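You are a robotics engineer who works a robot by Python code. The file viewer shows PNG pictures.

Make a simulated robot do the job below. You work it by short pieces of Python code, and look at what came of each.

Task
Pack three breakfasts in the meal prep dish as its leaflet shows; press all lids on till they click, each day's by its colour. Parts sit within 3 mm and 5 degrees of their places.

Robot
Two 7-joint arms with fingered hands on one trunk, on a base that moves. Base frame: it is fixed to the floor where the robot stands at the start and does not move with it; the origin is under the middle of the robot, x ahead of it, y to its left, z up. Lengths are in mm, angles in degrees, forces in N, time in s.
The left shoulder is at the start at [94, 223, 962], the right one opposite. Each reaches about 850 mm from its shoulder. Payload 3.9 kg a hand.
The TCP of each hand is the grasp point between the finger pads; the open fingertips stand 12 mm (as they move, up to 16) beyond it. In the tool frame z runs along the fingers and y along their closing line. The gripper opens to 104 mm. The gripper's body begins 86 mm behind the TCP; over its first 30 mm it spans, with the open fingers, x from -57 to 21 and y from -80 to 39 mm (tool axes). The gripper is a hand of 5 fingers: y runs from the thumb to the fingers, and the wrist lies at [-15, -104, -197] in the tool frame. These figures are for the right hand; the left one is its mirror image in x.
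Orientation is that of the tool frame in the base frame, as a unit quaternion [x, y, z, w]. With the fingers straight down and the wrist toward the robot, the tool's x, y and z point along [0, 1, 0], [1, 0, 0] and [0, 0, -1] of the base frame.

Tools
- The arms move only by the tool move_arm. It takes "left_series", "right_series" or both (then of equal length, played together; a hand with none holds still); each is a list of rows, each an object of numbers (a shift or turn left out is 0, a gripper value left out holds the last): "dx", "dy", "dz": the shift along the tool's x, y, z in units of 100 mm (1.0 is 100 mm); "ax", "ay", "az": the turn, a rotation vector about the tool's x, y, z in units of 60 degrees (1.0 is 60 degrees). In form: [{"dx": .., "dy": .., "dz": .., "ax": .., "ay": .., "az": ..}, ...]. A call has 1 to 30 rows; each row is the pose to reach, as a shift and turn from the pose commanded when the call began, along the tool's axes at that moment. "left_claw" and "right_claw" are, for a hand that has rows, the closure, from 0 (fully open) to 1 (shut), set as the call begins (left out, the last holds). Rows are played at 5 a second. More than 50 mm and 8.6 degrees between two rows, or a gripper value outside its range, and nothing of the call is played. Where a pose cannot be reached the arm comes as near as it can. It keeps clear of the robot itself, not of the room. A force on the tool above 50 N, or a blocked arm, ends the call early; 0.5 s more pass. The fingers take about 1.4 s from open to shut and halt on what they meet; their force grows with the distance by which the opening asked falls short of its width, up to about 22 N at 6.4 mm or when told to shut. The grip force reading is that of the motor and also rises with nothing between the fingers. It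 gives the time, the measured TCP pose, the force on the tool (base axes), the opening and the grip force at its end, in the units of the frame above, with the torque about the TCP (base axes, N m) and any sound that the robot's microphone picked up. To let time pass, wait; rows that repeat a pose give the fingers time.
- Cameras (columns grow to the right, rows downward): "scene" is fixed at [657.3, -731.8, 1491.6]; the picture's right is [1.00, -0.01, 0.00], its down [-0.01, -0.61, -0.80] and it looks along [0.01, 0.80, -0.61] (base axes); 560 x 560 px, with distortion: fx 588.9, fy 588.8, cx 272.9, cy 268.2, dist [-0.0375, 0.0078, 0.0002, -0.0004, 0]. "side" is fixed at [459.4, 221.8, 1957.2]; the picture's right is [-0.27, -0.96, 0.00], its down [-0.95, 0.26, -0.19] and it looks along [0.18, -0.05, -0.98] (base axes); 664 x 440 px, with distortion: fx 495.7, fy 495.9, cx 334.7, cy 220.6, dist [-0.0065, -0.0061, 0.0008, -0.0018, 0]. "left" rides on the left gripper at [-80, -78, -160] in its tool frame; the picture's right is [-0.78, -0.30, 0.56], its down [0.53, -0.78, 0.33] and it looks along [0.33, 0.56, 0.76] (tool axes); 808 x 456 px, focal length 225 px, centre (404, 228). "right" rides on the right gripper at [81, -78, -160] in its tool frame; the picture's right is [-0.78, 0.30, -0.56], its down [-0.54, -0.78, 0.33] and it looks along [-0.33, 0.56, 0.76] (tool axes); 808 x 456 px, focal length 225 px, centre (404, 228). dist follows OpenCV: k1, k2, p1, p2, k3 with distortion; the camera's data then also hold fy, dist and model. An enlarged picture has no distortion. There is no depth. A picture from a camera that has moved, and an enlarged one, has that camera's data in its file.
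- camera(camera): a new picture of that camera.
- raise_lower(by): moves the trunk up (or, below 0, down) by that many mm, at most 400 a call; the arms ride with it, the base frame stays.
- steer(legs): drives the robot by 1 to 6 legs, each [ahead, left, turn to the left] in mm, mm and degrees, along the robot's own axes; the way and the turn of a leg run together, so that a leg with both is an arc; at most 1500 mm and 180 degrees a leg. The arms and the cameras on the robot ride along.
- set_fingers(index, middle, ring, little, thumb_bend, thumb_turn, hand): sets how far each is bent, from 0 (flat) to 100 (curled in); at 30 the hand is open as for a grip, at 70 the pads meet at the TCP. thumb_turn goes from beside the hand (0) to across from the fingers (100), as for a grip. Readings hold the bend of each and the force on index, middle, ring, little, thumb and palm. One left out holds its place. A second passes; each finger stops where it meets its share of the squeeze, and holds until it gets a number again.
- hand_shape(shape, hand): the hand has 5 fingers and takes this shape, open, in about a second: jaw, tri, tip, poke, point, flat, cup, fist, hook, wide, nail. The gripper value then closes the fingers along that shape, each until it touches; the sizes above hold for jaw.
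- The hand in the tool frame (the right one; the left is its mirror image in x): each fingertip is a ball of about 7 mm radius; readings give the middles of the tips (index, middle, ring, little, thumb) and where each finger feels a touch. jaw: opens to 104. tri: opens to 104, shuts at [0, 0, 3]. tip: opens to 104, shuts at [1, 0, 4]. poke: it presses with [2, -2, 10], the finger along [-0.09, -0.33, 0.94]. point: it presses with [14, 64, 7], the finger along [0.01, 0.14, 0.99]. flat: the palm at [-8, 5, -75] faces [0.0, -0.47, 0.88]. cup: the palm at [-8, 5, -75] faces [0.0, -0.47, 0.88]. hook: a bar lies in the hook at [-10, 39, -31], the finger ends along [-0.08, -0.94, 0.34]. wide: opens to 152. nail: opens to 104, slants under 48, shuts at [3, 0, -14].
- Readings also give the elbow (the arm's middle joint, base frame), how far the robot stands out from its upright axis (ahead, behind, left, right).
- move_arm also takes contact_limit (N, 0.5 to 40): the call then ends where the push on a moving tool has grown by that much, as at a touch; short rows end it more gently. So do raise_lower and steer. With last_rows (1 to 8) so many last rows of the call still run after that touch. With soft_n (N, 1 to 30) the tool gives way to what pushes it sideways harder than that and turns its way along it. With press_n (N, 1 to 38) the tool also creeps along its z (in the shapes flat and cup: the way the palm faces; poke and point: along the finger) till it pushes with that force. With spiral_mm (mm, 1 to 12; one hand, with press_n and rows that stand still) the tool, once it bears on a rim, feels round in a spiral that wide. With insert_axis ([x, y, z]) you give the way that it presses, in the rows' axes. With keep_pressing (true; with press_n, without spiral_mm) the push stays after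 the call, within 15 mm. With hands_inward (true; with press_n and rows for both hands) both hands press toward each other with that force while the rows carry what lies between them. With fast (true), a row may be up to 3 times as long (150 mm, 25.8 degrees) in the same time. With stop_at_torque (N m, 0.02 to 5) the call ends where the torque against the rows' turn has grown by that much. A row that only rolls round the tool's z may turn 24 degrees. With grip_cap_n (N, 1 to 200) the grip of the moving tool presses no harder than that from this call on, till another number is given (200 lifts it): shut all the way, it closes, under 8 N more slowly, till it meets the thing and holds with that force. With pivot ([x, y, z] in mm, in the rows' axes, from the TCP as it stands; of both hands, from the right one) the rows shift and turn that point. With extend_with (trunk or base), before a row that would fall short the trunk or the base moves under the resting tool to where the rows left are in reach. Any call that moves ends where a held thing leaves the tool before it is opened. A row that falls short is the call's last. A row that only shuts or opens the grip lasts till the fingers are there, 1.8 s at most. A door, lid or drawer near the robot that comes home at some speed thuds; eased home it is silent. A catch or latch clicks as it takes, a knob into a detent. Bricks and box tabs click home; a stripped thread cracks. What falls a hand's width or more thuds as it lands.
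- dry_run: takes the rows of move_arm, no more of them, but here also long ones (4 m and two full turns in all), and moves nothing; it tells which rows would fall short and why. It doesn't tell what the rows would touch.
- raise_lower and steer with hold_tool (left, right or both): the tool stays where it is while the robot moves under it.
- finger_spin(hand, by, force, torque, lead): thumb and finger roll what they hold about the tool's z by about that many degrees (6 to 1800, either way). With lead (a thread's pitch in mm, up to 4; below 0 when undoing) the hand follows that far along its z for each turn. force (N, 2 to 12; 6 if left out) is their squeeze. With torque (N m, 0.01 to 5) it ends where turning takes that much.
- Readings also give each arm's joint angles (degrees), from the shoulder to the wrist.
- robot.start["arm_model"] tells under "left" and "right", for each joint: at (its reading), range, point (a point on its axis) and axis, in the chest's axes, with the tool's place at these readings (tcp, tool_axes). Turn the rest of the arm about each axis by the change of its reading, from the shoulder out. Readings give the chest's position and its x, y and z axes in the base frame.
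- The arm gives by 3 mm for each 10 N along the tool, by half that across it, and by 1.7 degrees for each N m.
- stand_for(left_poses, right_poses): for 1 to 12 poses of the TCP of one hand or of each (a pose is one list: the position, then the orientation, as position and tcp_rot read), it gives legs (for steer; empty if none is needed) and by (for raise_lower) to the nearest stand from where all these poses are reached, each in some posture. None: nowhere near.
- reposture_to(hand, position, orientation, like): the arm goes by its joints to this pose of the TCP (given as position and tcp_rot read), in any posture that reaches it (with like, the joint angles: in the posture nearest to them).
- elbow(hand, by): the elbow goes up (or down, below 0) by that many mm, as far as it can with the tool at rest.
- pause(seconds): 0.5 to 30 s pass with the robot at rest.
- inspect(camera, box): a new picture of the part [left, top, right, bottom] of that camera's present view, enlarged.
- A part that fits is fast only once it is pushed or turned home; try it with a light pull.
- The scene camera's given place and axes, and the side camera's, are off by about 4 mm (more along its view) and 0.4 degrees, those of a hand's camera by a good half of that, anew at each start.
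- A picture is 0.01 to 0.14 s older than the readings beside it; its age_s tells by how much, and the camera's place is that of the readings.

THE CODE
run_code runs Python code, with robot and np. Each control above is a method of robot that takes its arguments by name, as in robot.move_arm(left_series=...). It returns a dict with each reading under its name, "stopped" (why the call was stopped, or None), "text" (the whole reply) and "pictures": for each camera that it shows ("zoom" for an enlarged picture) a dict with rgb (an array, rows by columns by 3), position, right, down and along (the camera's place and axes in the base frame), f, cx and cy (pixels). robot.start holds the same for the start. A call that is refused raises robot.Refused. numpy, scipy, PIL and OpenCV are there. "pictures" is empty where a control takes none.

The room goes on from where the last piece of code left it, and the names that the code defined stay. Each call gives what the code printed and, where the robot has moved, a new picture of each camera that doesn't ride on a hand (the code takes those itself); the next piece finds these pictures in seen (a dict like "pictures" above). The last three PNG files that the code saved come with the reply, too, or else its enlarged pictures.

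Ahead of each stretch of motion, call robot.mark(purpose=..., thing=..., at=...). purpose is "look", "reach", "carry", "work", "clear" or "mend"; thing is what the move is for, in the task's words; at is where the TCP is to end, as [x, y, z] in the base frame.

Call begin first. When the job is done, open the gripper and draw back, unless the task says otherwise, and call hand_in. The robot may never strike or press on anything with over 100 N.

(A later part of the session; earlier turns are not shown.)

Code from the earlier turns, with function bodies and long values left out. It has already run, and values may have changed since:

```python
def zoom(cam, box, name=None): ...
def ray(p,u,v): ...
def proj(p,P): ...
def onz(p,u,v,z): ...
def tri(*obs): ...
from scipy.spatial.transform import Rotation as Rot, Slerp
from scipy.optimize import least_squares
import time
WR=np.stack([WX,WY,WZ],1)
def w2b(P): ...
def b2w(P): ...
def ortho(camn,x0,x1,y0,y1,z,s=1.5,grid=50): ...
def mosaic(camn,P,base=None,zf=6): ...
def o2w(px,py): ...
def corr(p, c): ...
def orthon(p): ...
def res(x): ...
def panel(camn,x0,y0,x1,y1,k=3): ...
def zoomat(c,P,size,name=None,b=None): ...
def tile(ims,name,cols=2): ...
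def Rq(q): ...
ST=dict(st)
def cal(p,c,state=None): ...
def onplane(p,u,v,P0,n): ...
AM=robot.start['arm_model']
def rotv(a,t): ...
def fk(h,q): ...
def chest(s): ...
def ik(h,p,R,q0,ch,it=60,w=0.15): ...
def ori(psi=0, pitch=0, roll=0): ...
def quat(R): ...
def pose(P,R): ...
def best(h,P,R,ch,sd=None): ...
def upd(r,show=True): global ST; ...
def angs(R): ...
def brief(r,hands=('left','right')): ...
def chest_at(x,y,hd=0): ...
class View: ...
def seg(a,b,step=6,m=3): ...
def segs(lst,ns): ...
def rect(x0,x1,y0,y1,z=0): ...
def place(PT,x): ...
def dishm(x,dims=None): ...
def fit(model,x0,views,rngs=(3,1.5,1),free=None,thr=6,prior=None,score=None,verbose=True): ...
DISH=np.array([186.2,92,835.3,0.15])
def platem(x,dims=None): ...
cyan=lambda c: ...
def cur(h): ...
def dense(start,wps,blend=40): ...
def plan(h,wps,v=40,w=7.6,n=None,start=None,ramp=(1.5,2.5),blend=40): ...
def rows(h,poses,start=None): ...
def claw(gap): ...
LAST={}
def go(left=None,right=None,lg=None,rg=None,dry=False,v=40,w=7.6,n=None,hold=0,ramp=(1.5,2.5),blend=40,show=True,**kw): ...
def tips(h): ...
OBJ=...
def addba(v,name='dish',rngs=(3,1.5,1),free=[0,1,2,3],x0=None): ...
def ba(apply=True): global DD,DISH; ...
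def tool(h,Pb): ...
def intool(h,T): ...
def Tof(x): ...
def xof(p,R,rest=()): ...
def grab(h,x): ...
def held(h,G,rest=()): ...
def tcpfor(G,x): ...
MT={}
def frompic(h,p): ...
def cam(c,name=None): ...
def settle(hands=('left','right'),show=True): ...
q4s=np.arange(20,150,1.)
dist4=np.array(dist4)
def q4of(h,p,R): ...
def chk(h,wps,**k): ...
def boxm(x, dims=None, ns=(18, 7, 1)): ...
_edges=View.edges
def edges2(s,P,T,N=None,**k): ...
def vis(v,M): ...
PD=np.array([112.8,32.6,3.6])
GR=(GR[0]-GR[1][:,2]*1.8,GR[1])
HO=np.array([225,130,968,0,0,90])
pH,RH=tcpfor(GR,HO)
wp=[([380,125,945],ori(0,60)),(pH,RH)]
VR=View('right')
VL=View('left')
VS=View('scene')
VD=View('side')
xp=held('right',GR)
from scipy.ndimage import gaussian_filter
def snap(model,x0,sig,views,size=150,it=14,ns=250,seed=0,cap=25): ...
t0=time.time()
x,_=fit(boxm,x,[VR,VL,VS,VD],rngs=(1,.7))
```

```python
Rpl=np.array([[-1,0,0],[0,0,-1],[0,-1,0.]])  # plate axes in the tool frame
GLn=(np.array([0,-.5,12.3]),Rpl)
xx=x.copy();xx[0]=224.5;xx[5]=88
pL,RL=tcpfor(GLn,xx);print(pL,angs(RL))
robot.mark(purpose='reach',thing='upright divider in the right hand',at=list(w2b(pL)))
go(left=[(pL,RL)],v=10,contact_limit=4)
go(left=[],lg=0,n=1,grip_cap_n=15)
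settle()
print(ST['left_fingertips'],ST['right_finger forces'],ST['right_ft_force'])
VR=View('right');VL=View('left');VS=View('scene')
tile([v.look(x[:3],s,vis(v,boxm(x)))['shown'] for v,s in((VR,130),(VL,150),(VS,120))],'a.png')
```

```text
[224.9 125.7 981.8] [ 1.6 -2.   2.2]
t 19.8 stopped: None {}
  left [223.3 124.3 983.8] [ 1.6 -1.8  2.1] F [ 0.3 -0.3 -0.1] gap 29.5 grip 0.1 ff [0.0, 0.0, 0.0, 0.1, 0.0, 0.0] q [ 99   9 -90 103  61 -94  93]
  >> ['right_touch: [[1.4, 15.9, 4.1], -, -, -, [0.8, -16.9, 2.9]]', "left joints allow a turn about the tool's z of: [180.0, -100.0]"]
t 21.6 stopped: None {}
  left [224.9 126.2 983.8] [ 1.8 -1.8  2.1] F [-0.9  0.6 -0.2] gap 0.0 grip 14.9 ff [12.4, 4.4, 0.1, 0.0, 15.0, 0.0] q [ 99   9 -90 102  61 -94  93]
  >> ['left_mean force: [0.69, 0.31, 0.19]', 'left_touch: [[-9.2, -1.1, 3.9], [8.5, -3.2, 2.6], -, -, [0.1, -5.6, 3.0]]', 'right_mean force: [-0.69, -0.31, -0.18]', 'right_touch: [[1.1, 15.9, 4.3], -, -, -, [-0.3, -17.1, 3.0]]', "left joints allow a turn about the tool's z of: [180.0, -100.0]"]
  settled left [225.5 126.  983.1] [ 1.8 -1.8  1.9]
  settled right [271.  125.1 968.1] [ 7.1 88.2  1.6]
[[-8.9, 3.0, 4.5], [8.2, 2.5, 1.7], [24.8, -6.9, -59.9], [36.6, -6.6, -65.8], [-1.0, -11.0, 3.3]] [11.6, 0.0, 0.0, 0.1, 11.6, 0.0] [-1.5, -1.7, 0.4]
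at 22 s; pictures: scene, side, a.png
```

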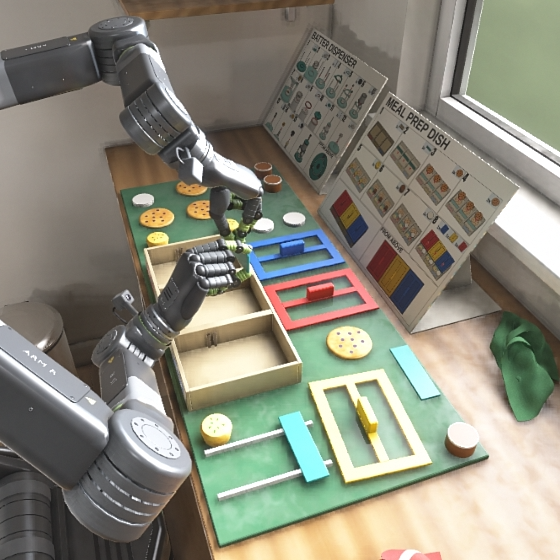

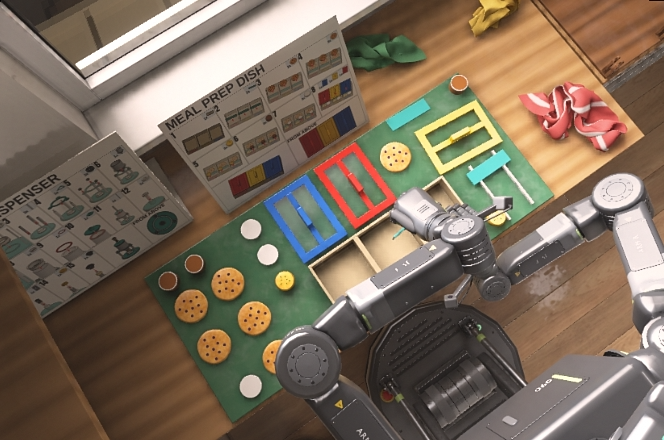

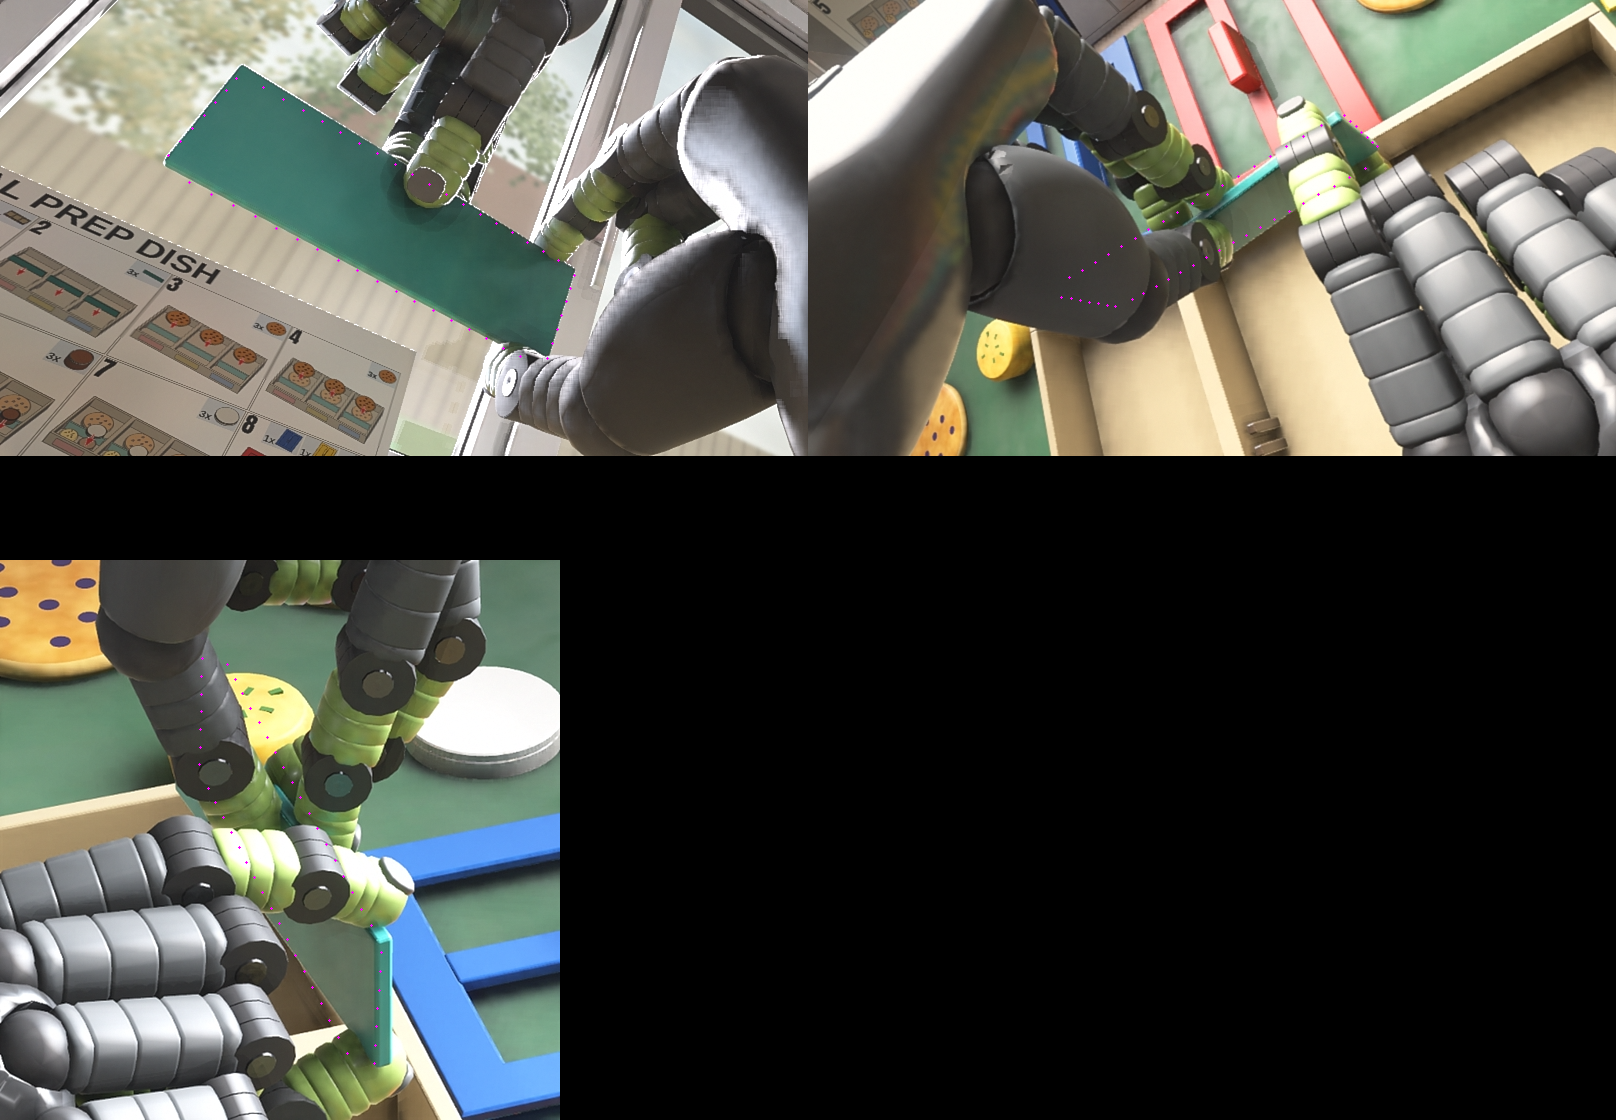

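```python
def go(left=None,right=None,lg=None,rg=None,dry=False,v=40,w=7.6,n=None,hold=0,wait=0,ramp=(1.5,2.5),blend=40,show=True,**kw):
    W={h:x for h,x in(('left',left),('right',right)) if x is not None}
    W={h:(x if len(x) else [cur(h)]) for h,x in W.items()}
    N=n or max(len(plan(h,x,v,w,ramp=ramp,blend=blend)) for h,x in W.items())
    a={}
    for h,x in W.items():
        ps=plan(h,x,v,w,n=N,ramp=ramp,blend=blend);ps=[cur(h)]*wait+ps+ps[-1:]*hold;a[h+'_series']=rows(h,ps);LAST[h]=ps
        q4=max(q4of(h,*p) for p in ps)
        if q4>141.5 and not dry: raise Exception('elbow would fold: %s %.0f'%(h,q4))
    if dry:
        r=robot.dry_run(**a);print(N,'rows;',r['text'].split('fingertips')[0][:700]);return r
    if lg is not None: a['left_claw']=claw(lg)
    if rg is not None: a['right_claw']=claw(rg)
    r=robot.move_arm(**a,**kw);upd(r,False)
    if show: brief(r,list(W))
    extra=[l for l in r['text'].split('\n') if l.split(':')[0] not in robot.start and 'joints allow' not in l and not(l.startswith('left_') and 'left' not in W) and not(l.startswith('right_') and 'right' not in W)]
    if extra: print('  >>',extra)
    return r
p,R=cur('right')
robot.mark(purpose='clear',thing='divider, now in the left hand',at=list(w2b(p+[25,-25,0])))
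go(right=[(p+[25,-25,0],R)],rg=43,wait=2,v=20)
settle()
VR=View('right');VL=View('left');VS=View('scene');VD=View('side')
xp=x+[0,-2,0,3,0,0]
x,s=snap(boxm,xp,[1.5,2,1.5,3,2,5],[VR,VL,VS,VD]);print(x,s)
x,_=fit(boxm,x,[VR,VL,VS,VD],rngs=(1,.7))
GL=grab('left',x);print(GL[0],Rot.from_matrix(Rpl.T@GL[1]).as_euler('ZYX',degrees=True),ST['left_fingertips'],ST['left_touch'])
tile([v.look(x[:3],s,vis(v,boxm(x)))['shown'] for v,s in((VR,130),(VL,150),(VS,120),(VD,150))],'a.png')
```

```text
t 24.0 stopped: None {}
  right [296.2 102.  967.9] [ 7.  88.4  1.7] F [-0.5 -0.3 -0.5] gap 42.8 grip 0.2 ff [0.0, 0.0, 0.0, 0.0, 0.0, 0.0] q [  55   44 -109  120  -85  -98  112]
  settled left [225.7 125.5 982.9] [ 1.6 -1.8  1.9]
  settled right [296.1 103.4 967.6] [ 7.2 88.1  1.6]
[226.7 122.6 968.7   0.2  -3.9  83.1] 53.527373770951684
[226.85, 122.63, 968.44, 0.62, -3.41, 83.89] [('right', 39, 0.05), ('left', 16, 0.17), ('scene', 39, 0.28), ('side', 25, 0.28)]
[-1.5 -2.5 14.5] [ 5.3 -1.2 -4.4] [[-8.1, 1.1, 4.2], [10.2, 4.0, 1.6], [25.4, -3.8, -65.6], [36.6, -6.4, -70.1], [0.3, -9.9, 3.9]] [[-7.9, -3.5, 3.6], [11.3, -1.1, 2.6], None, None, [-0.5, -6.2, 3.0]]
at 24 s; pictures: scene, side, a.png
```

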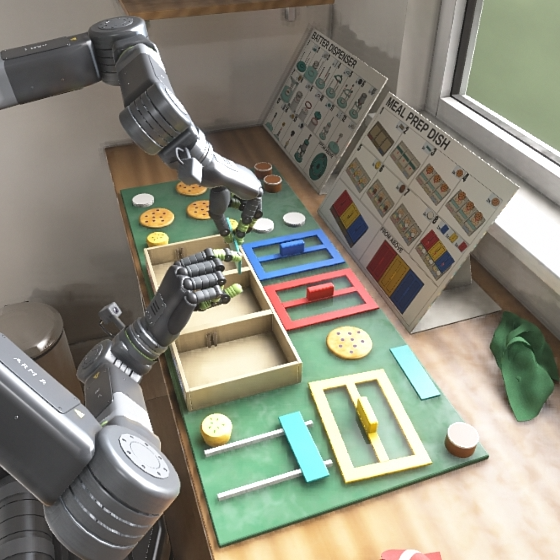

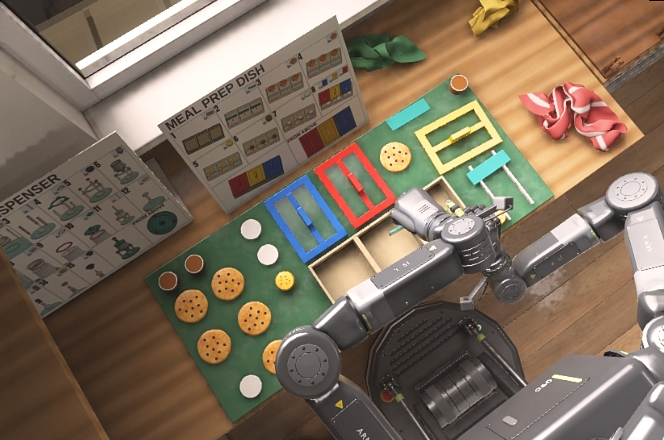

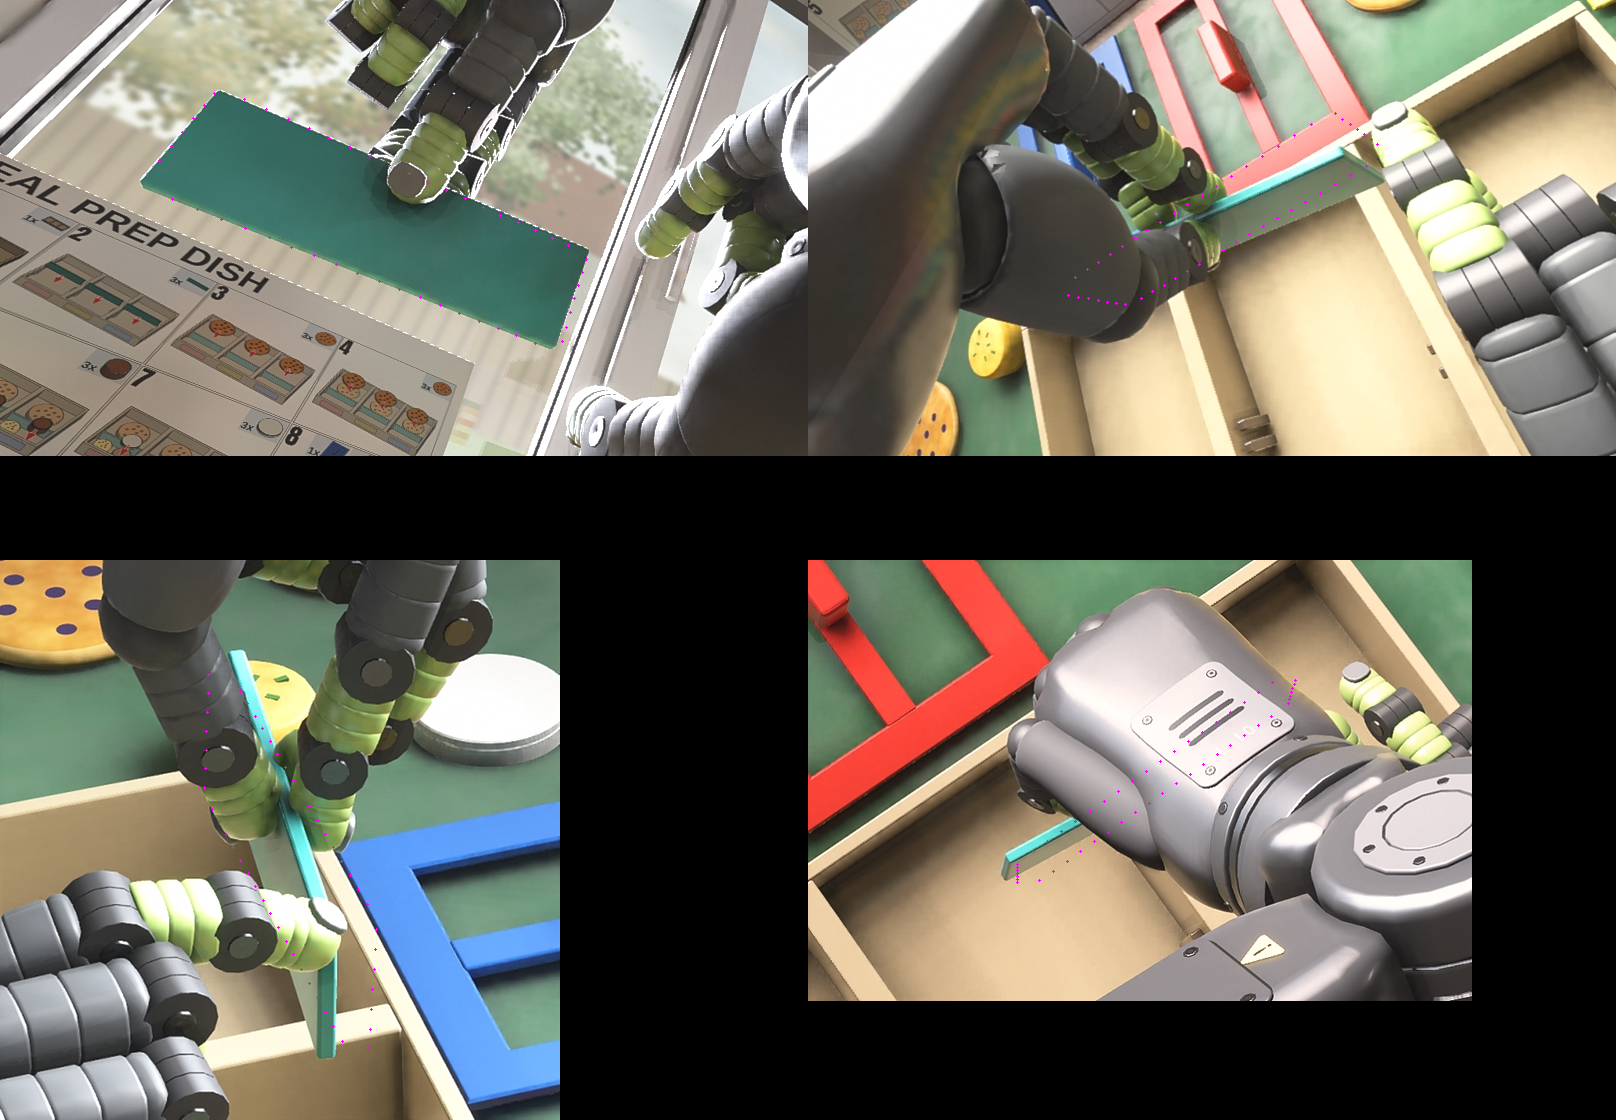

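```python
xp=np.array([224.5,122.5,969.5,-5.5,2,87])
res_=[snap(boxm,xp,[1.5,1.5,1.5,2.5,2,4],[VR,VL,VS,VD],seed=k) for k in range(2)];print(res_)
x=max(res_,key=lambda o:o[1])[0]
x,_=fit(boxm,x,[VR,VL,VS,VD],rngs=(1,.7))
GL=grab('left',x);print(GL[0],Rot.from_matrix(Rpl.T@GL[1]).as_euler('ZYX',degrees=True))
tile([v.look(x[:3],s,vis(v,boxm(x)))['shown'] for v,s in((VR,130),(VL,150),(VS,120),(VD,150))],'a.png')
```

```text
[(array([224.7, 121.8, 968.2,  -6.3,  -1. ,  86.4]), np.float64(75.9630168183181)), (array([224.4, 121.8, 968.2,  -6.2,  -1.2,  86.2]), np.float64(77.52790880498775))]
[224.76, 121.68, 968.13, -6.25, -1.33, 86.14] [('right', 48, 0.08), ('left', 25, 0.27), ('scene', 40, 0.29), ('side', 28, 0.14)]
[ 0.6 -3.4 14.9] [ 3.  -8.  -2.2]
at 24 s; pictures: a.png
```

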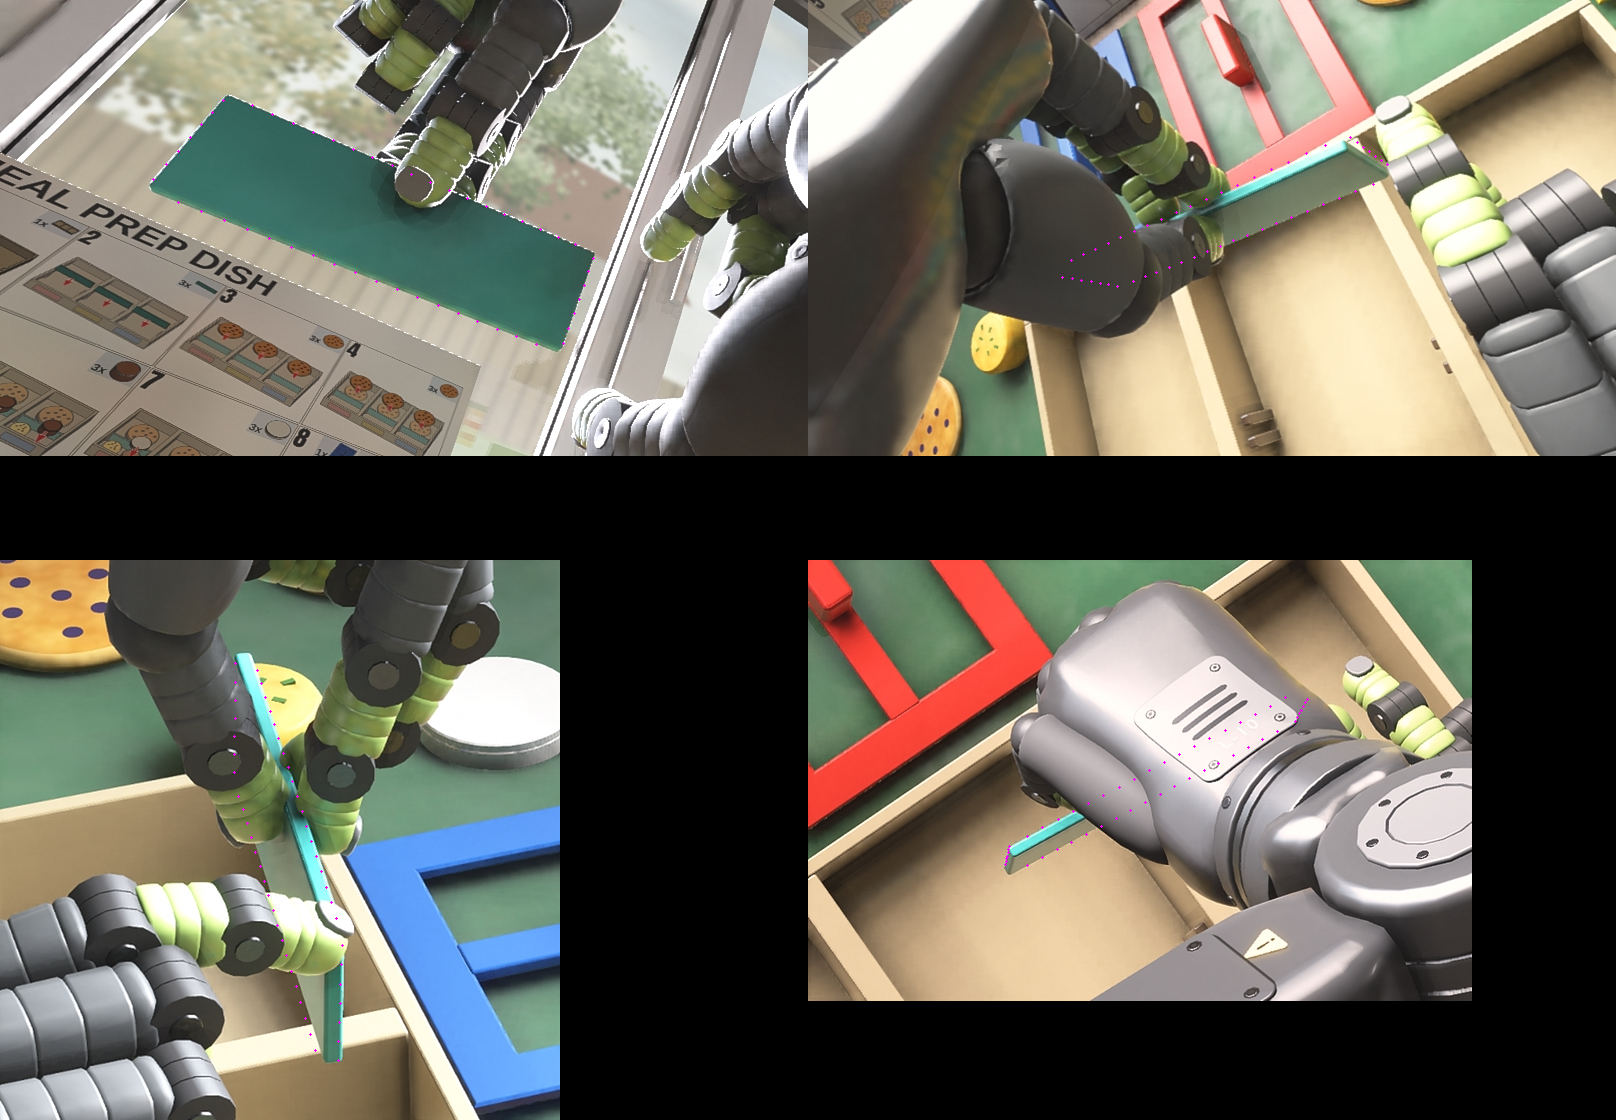

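```python
def Dp(x,y,z,d=None):
    d=DISH if d is None else d;a=np.radians(d[3]);return np.array([d[0]+x*np.cos(a)-y*np.sin(a),d[1]+x*np.sin(a)+y*np.cos(a),d[2]+z])
def inD(P,d=None):
    d=DISH if d is None else d;a=np.radians(d[3]);q=np.asarray(P)[...,:3]-d[:3]
    return np.stack([q[...,0]*np.cos(a)+q[...,1]*np.sin(a),-q[...,0]*np.sin(a)+q[...,1]*np.cos(a),q[...,2]],-1)
PIT=126.4;SY=-23.0
pL,RL=tcpfor(GL,np.r_[Dp(-PIT,SY,20),DISH[3],0,90]);print(pL,angs(RL))
wl=[(pL+[20,10,70],RL),(pL,RL)]
v1=OBJ['V1'][1]
wr=[([410,150,945],ori(0,55)),([537.5,v1[1],880],ori(0)),([537.5,v1[1]-.5,826],ori(0))]
chk('left',wl);chk('right',wr)
robot.mark(purpose='carry',thing="divider to Monday's slot",at=list(w2b(pL)))
go(left=wl,right=wr,rg=42)
settle()
VR=View('right');VL=View('left');VS=View('scene');VD=View('side')
xp=held('left',GL);print(xp)
dl=addba(VL);dl=addba(VR,'V1')
x,_=fit(boxm,xp,[VL,VS,VD],rngs=(1.5,1,.7),prior=[1,1,1,1,1,1])
tile([v.look(x[:3]-[0,0,10],s,vis(v,boxm(x)))['shown'] for v,s in((VL,130),(VD,150),(VS,130))]+[VR.look([520,140,805],130,platem(v1)[0])['shown']],'a.png')
```

```text
[ 59.8  71.9 870.5] [8.2 2.2 2.7]
left [(105, 21), (111, 21), (118, 21), (124, 20), (129, 15), (130, 14), (130, 14), (130, 14)] [  91   35 -107  130   39  -91  107] elbow [-224.8  -26.4 1133.9]
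right [(121, 20), (125, 19), (128, 16), (131, 13), (132, 12), (134, 10), (134, 10), (134, 10), (132, 12), (129, 14), (126, 18), (121, 22), (116, 27), (113, 31), (112, 32), (111, 33)] [ 73  77 -91 111  47 -46  53] elbow [ 710.  -207.3 1116.8]
t 27.7 stopped: None {}
  left [ 57.9  71.7 871.2] [8.  2.3 2.9] F [0.2 1.3 0. ] gap 0.0 grip 15.2 ff [9.3, 7.3, 0.1, 0.0, 16.6, 0.0] q [  90   36 -105  131   39  -93  106]
  right [536.4 137.2 823.8] [0.  0.2 0.5] F [0.1 0.1 0.3] gap 41.5 grip 0.0 ff [0.0, 0.1, 0.0, 0.1, 0.0, 0.0] q [  85   77 -104  112   47  -43   57]
  >> ['left_touch: [[-8.4, -3.3, 4.1], [8.3, -1.1, 1.5], -, -, [-0.8, -6.7, 2.5]]']
  settled left [ 57.2  71.3 871.3] [8.  2.2 2.9]
  settled right [536.  138.  824.2] [-0.   0.1  0.5]
[ 56.3  68.3 856.3  -0.1   0.2  90. ]
[185.04, 91.0, 836.46, 0.14, 379.08, 180.46, 5.78] [('left', 142, 0.11)]
[491.28, 139.9, 802.5, 0.1, 0.0, 0.0, 112.93, 32.72] [('right', 50, 0.07)]
[56.7, 69.19, 854.07, 0.6, 0.25, 90.27] [('left', 17, 0.19), ('scene', 45, 0.28), ('side', 26, 0.19)]
at 28 s; pictures: scene, side, a.png
```

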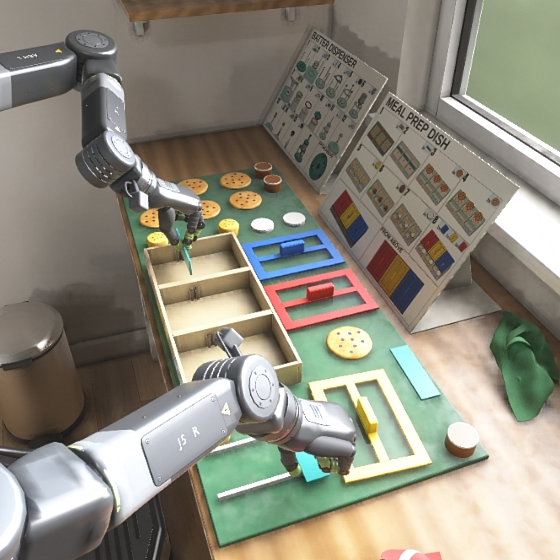

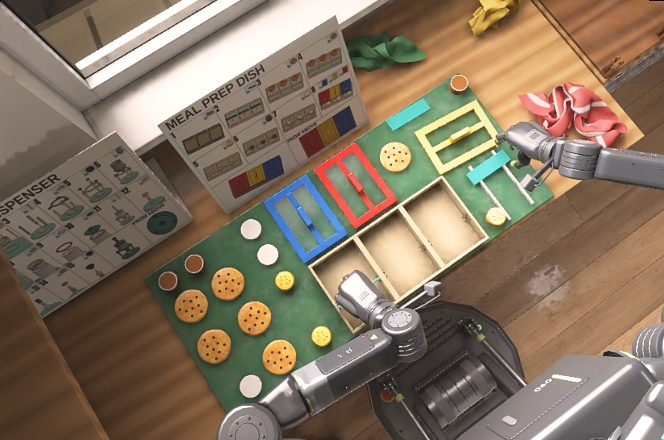

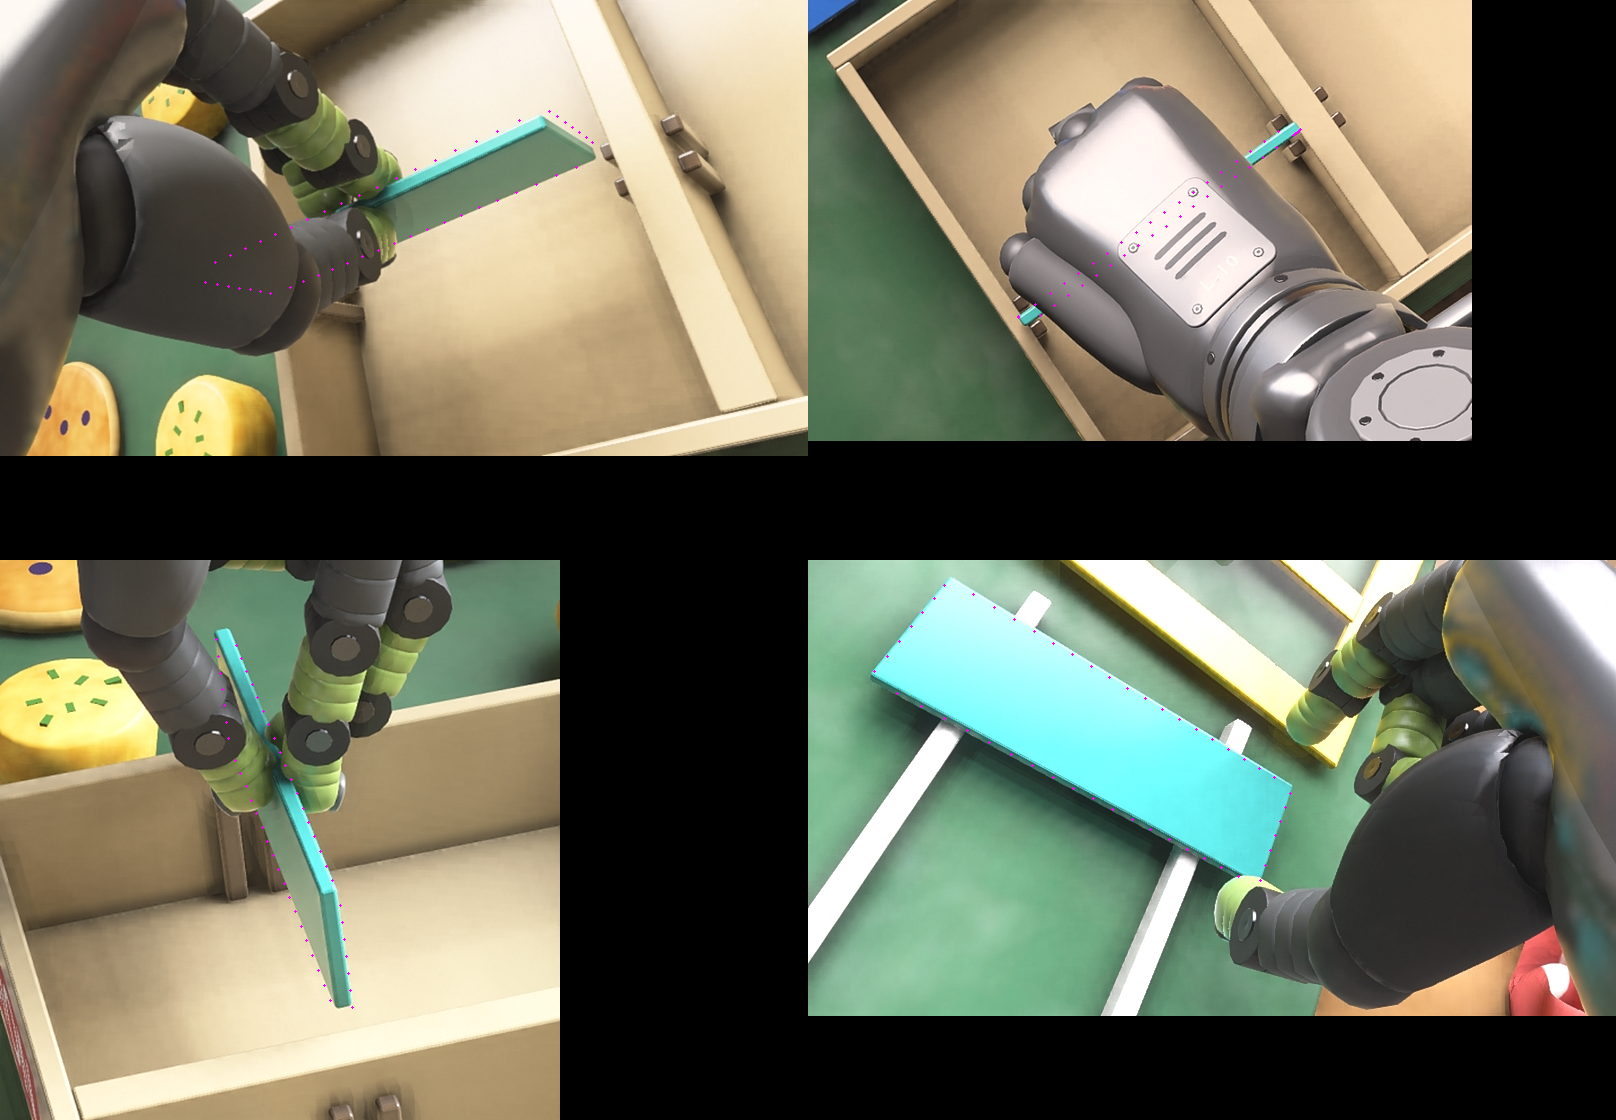

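```python
ba()
def reg(v,rngs=(2.5,1.2,.8),d=None):
    # shift this view so that the dish's rim falls on its known place
    M=dishm(DISH if d is None else d)
    for rg in rngs:
        e=v.edges(*M,rng=rg)
        def f(y):
            v.d=y;q=v.resid(M[0],e)/.25;return np.r_[q/np.sqrt(1+q*q/2)*.5,y[:3]/.8,y[3:]/.1]
        so=least_squares(f,v.d.copy());v.d=so.x
    print('reg',v.c,v.d[:3]@WR,np.round(v.d[3:],2).tolist(),int(e['ok'].sum()),round(float(np.median(np.abs(v.resid(M[0],e)))),2))
reg(VL)
def ribm(x,cs=(-1,0,1)):
    l=[]
    for c in cs:
        for s in(-1,1):
            for t in(-1,1):
                cx=c*PIT+s*(PIT/2-5.8-x[3]/2);cy=x[0]+t*x[1]/2;l+=rect(cx-x[3]/2,cx+x[3]/2,cy-x[2]/2,cy+x[2]/2,-10)
    return place(segs(l,[1]*len(l)),DISH)
x2,_=fit(lambda y:boxm(y,y[6:9]),np.r_[x,PD],[VL,VS,VD],rngs=(1.2,1,.7),prior=[.3,.3,.3,.3,.3,.3,2,2,.1])
print('in dish',inD(x2)-[-PIT,SY,0],x2[3]-DISH[3])
zl=VL.look(Dp(-70,-23,0),60,vis(VL,boxm(x2,x2[6:9])));zd=VD.look(Dp(-70,-23,0),100,vis(VD,boxm(x2,x2[6:9])));zd2=VD.look(Dp(-183,-23,0),100,vis(VD,boxm(x2,x2[6:9])));zs=VS.look(Dp(-120,-23,10),110,vis(VS,boxm(x2,x2[6:9])))
tile([z['shown'] for z in(zl,zd,zd2,zs)],'a.png')
```

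```text
{'V1': [491.67, 138.6, 802.45, 0.11], 'V3': [413.64, 359.82, 793.59, -2.49], 'dish': [185.67, 91.49, 835.8, 0.12, 378.86, 180.36, 5.77], 'V2': [491.53, 83.29, 802.33, 0.15]}
{'side': [-0.53, -0.56, -2.17, 0.26, -0.17, -0.12], 'scene': [0.26, 3.18, 1.85, -0.04, 0.12, 0.06], 'left': [0.51, -0.2, -0.3, 0.26, -0.03, 0.08], 'right': [-2.4, -0.4, 0.26, -0.1, -0.16, 0.03]}
view errs [('l', [-0.5, -0.3, 0.3], 0.05), ('r', [-0.2, 0.1, -0.2], 0.01), ('l', [0.3, -0.1, -0.0], 0.05), ('r', [0.2, 0.2, 0.3], 0.06), ('l', [0.1, 0.4, -0.3], 0.03), ('r', [0.1, -0.3, -0.1], 0.04)]
reg left [ 0.2  0.5 -0.3] [0.02, 0.05, -0.02] 142 0.1
[57.17, 68.58, 854.81, 0.38, -0.87, 89.98, 111.88, 32.58, 2.85] [('left', 32, 0.19), ('scene', 45, 0.16), ('side', 30, 0.13)]
in dish [-2.1  0.4 19. ] 0.2606341137162089
at 28 s; pictures: a.png
```

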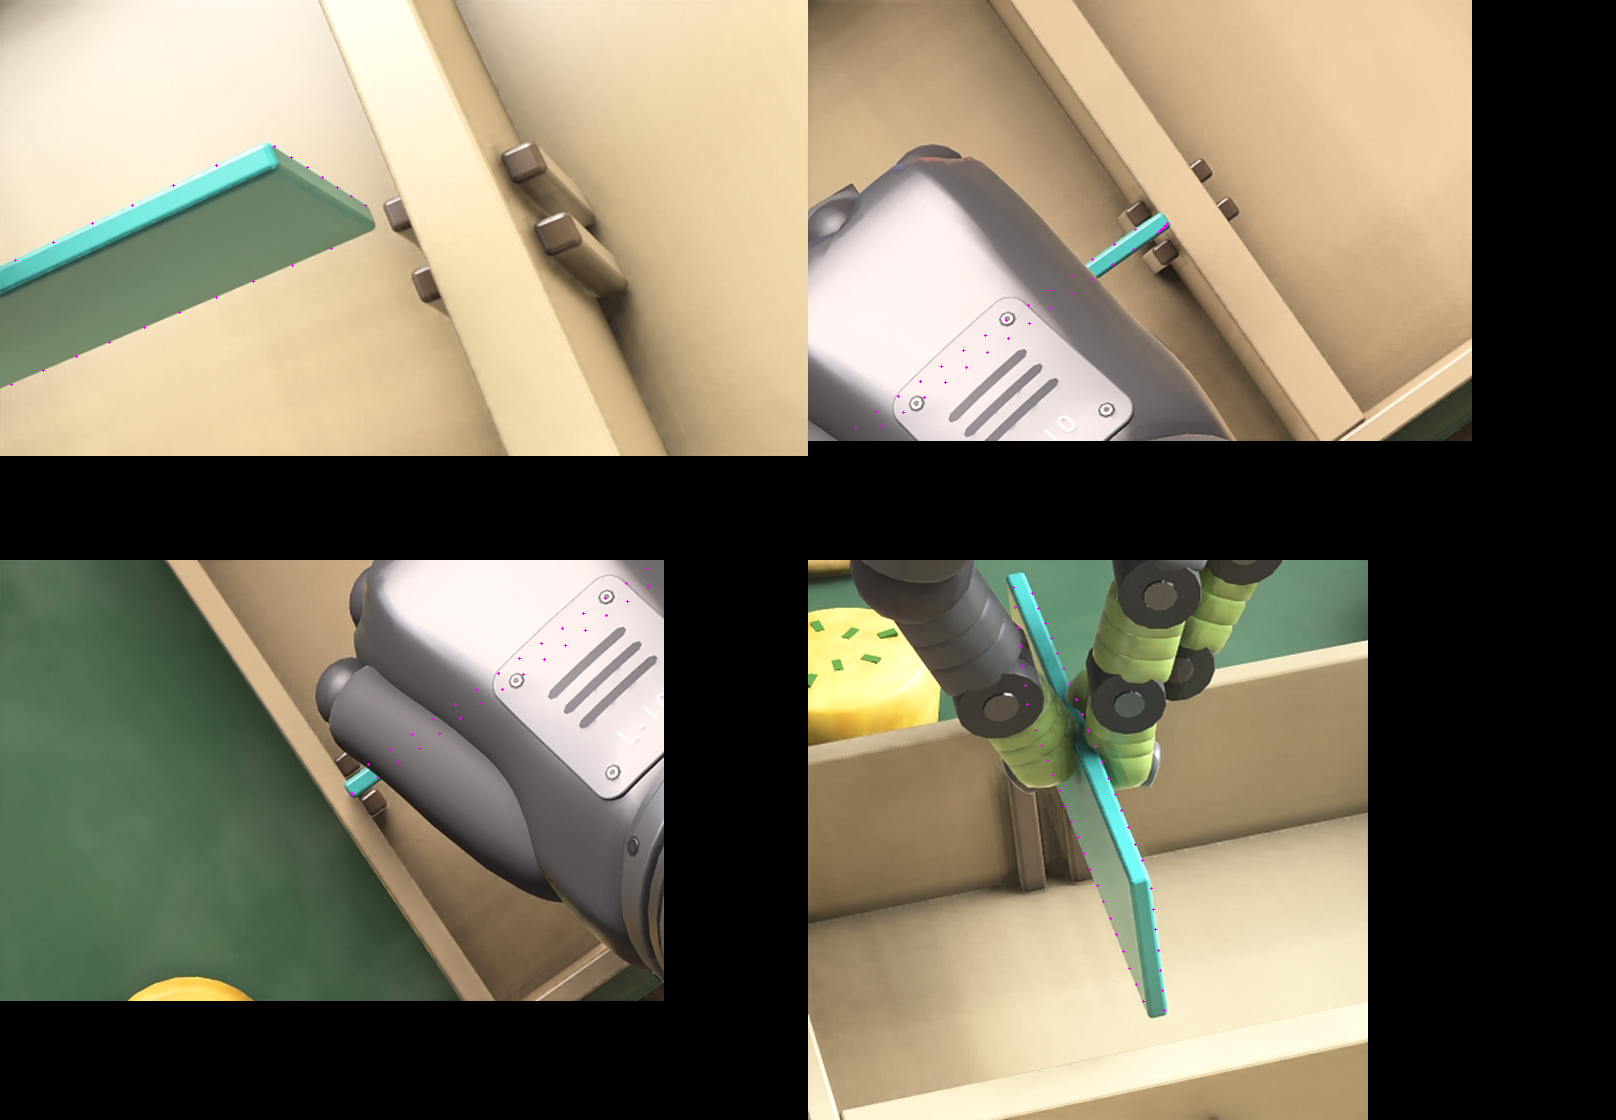

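```python
print([inD(b2w(onz(zl,*p,DISH[2]-10))) for p in[(522,160),(558,232)]])
PD=np.array([112.2,32.6,3.0]);PIT=126.3
GL=grab('left',x2)
tg=lambda z,c=-1:tcpfor(GL,np.r_[Dp(c*PIT,SY,z),DISH[3],0,90])
robot.mark(purpose='work',thing="divider into Monday's slot",at=list(w2b(tg(-23.7)[0])))
go(left=[tg(18.5)+(1,),tg(-25.5)],v=6,contact_limit=3)
settle(['left'])
print(inD(held('left',GL))-[-PIT,SY,0])
VL=View('left');VS=View('scene');VD=View('side');reg(VL)
x,_=fit(boxm,held('left',GL),[VL,VS,VD],rngs=(1.5,1,.7),prior=[.3]*6);print(inD(x)-[-PIT,SY,0])
tile([VL.look(Dp(-90,-23,-15),90,vis(VL,boxm(x)))['shown'],VS.look(Dp(-126,-23,-10),110,vis(VS,boxm(x)))['shown']],'a.png')
```

```text
[array([-54.5, -17.7, -10. ]), array([-54.2, -28.5, -10. ])]
t 29.1 stopped: stopped in row 4 (left hand): the force on the tool changed by as much as was asked; the commanded pose now lies on the row's line, as far along as the tool got {}
  left [ 58.8  70.9 863.2] [8.  2.4 3.5] F [0.3 0.1 0.1] gap 0.0 grip 15.1 ff [9.7, 6.9, 0.1, 0.1, 16.9, 0.1] q [  88   35 -106  130   38  -93  106]
  >> ['left_touch: [[-7.6, -2.1, 4.3], [8.0, -1.6, 0.7], -, -, [-0.5, -6.4, 2.5]]', "stopped in row 4 (left hand): the force on the tool changed by as much as was asked; the commanded pose now lies on the row's line, as far along as the tool got"]
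  settled left [ 59.2  72.  863.4] [8.1 2.4 3.5]
[-0.4  1.1 11.2]
reg left [ 0.3  0.2 -0.4] [-0.04, 0.05, -0.03] 139 0.1
[58.11, 69.59, 845.77, 0.26, -0.34, 88.24] [('left', 14, 0.37), ('scene', 21, 0.36), ('side', 27, 0.17)]
[-1.3  1.4 10. ]
at 29 s; pictures: scene, side, a.png
```

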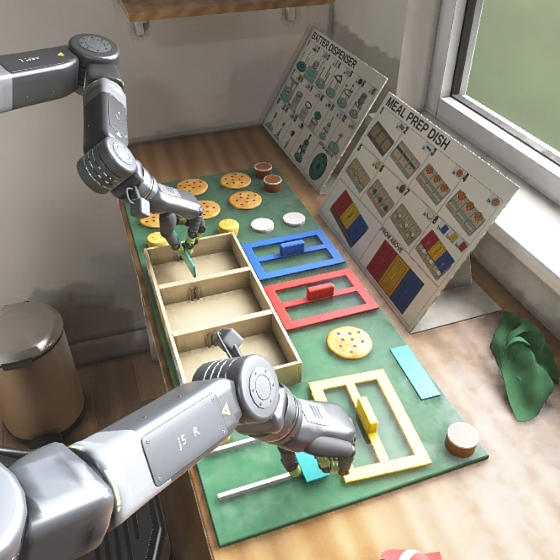

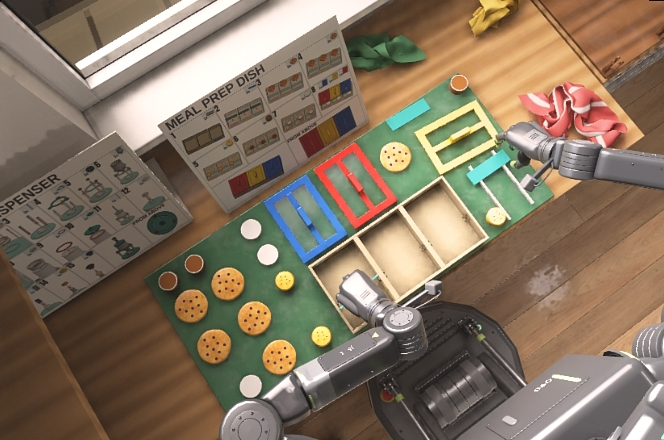

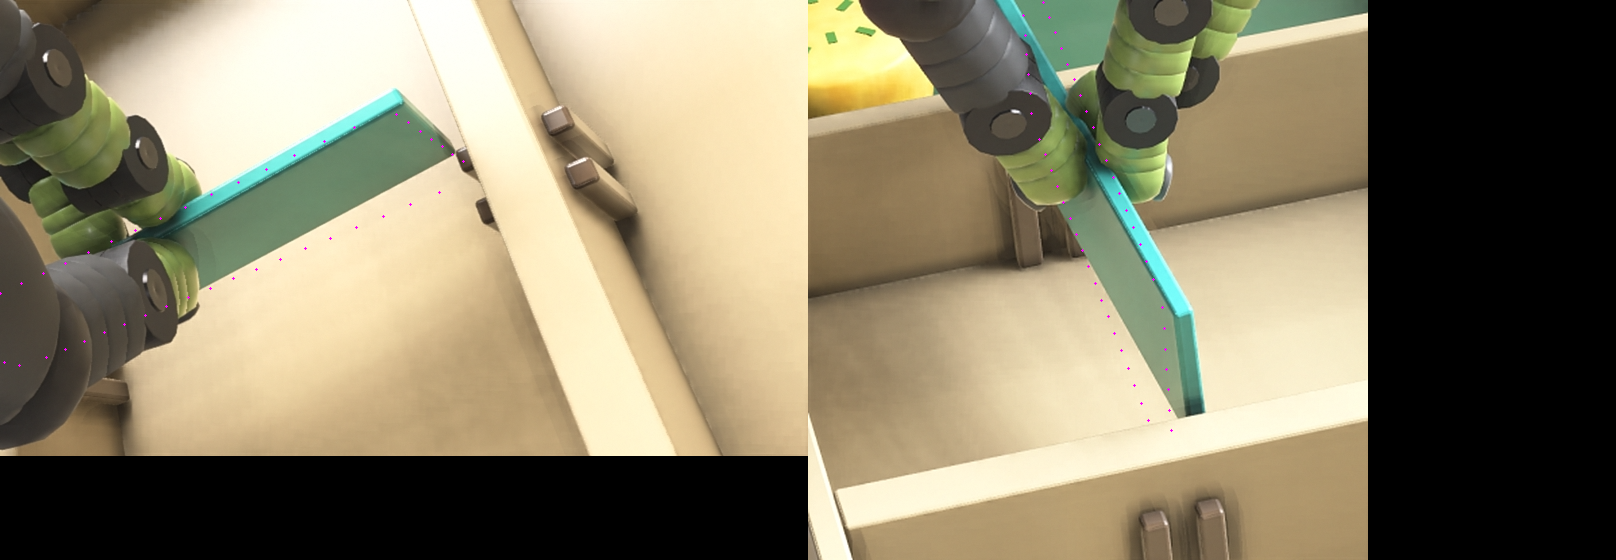

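```python
xp=held('left',GL)+[0,1,0,4,0,0]
res_=[snap(boxm,xp,[1.5,1.5,1.5,3,3,3],[VL,VS,VD],seed=k) for k in range(3)];print(res_)
x=max(res_,key=lambda o:o[1])[0]
x,_=fit(boxm,x,[VL,VS,VD],rngs=(1,.7),prior=[.3]*6);print(inD(x)-[-PIT,SY,0])
o=lambda v:vis(v,boxm(x))
tile([VL.look(Dp(-126,-23,0),130,o(VL))['shown'],VD.look(Dp(-126,-23,0),140,o(VD))['shown'],VS.look(Dp(-126,-23,5),130,o(VS))['shown'],VD.look(Dp(-183,-23,0),70,o(VD))['shown']],'a.png')
```

```text
[(array([ 57.1,  68.5, 846.1,   7.3,   1.3,  92.5]), np.float64(45.26882098710565)), (array([ 56.9,  69.3, 846. ,   6.6,   1.7,  91.1]), np.float64(52.24948749641548)), (array([ 57.1,  68.6, 846.3,   7.2,   1.7,  92.2]), np.float64(45.890286340267465))]
[57.84, 69.16, 846.54, 7.2, 3.96, 91.88] [('left', 30, 0.24), ('scene', 42, 0.19), ('side', 24, 0.33)]
[-1.6  0.9 10.7]
at 29 s; pictures: a.png
```

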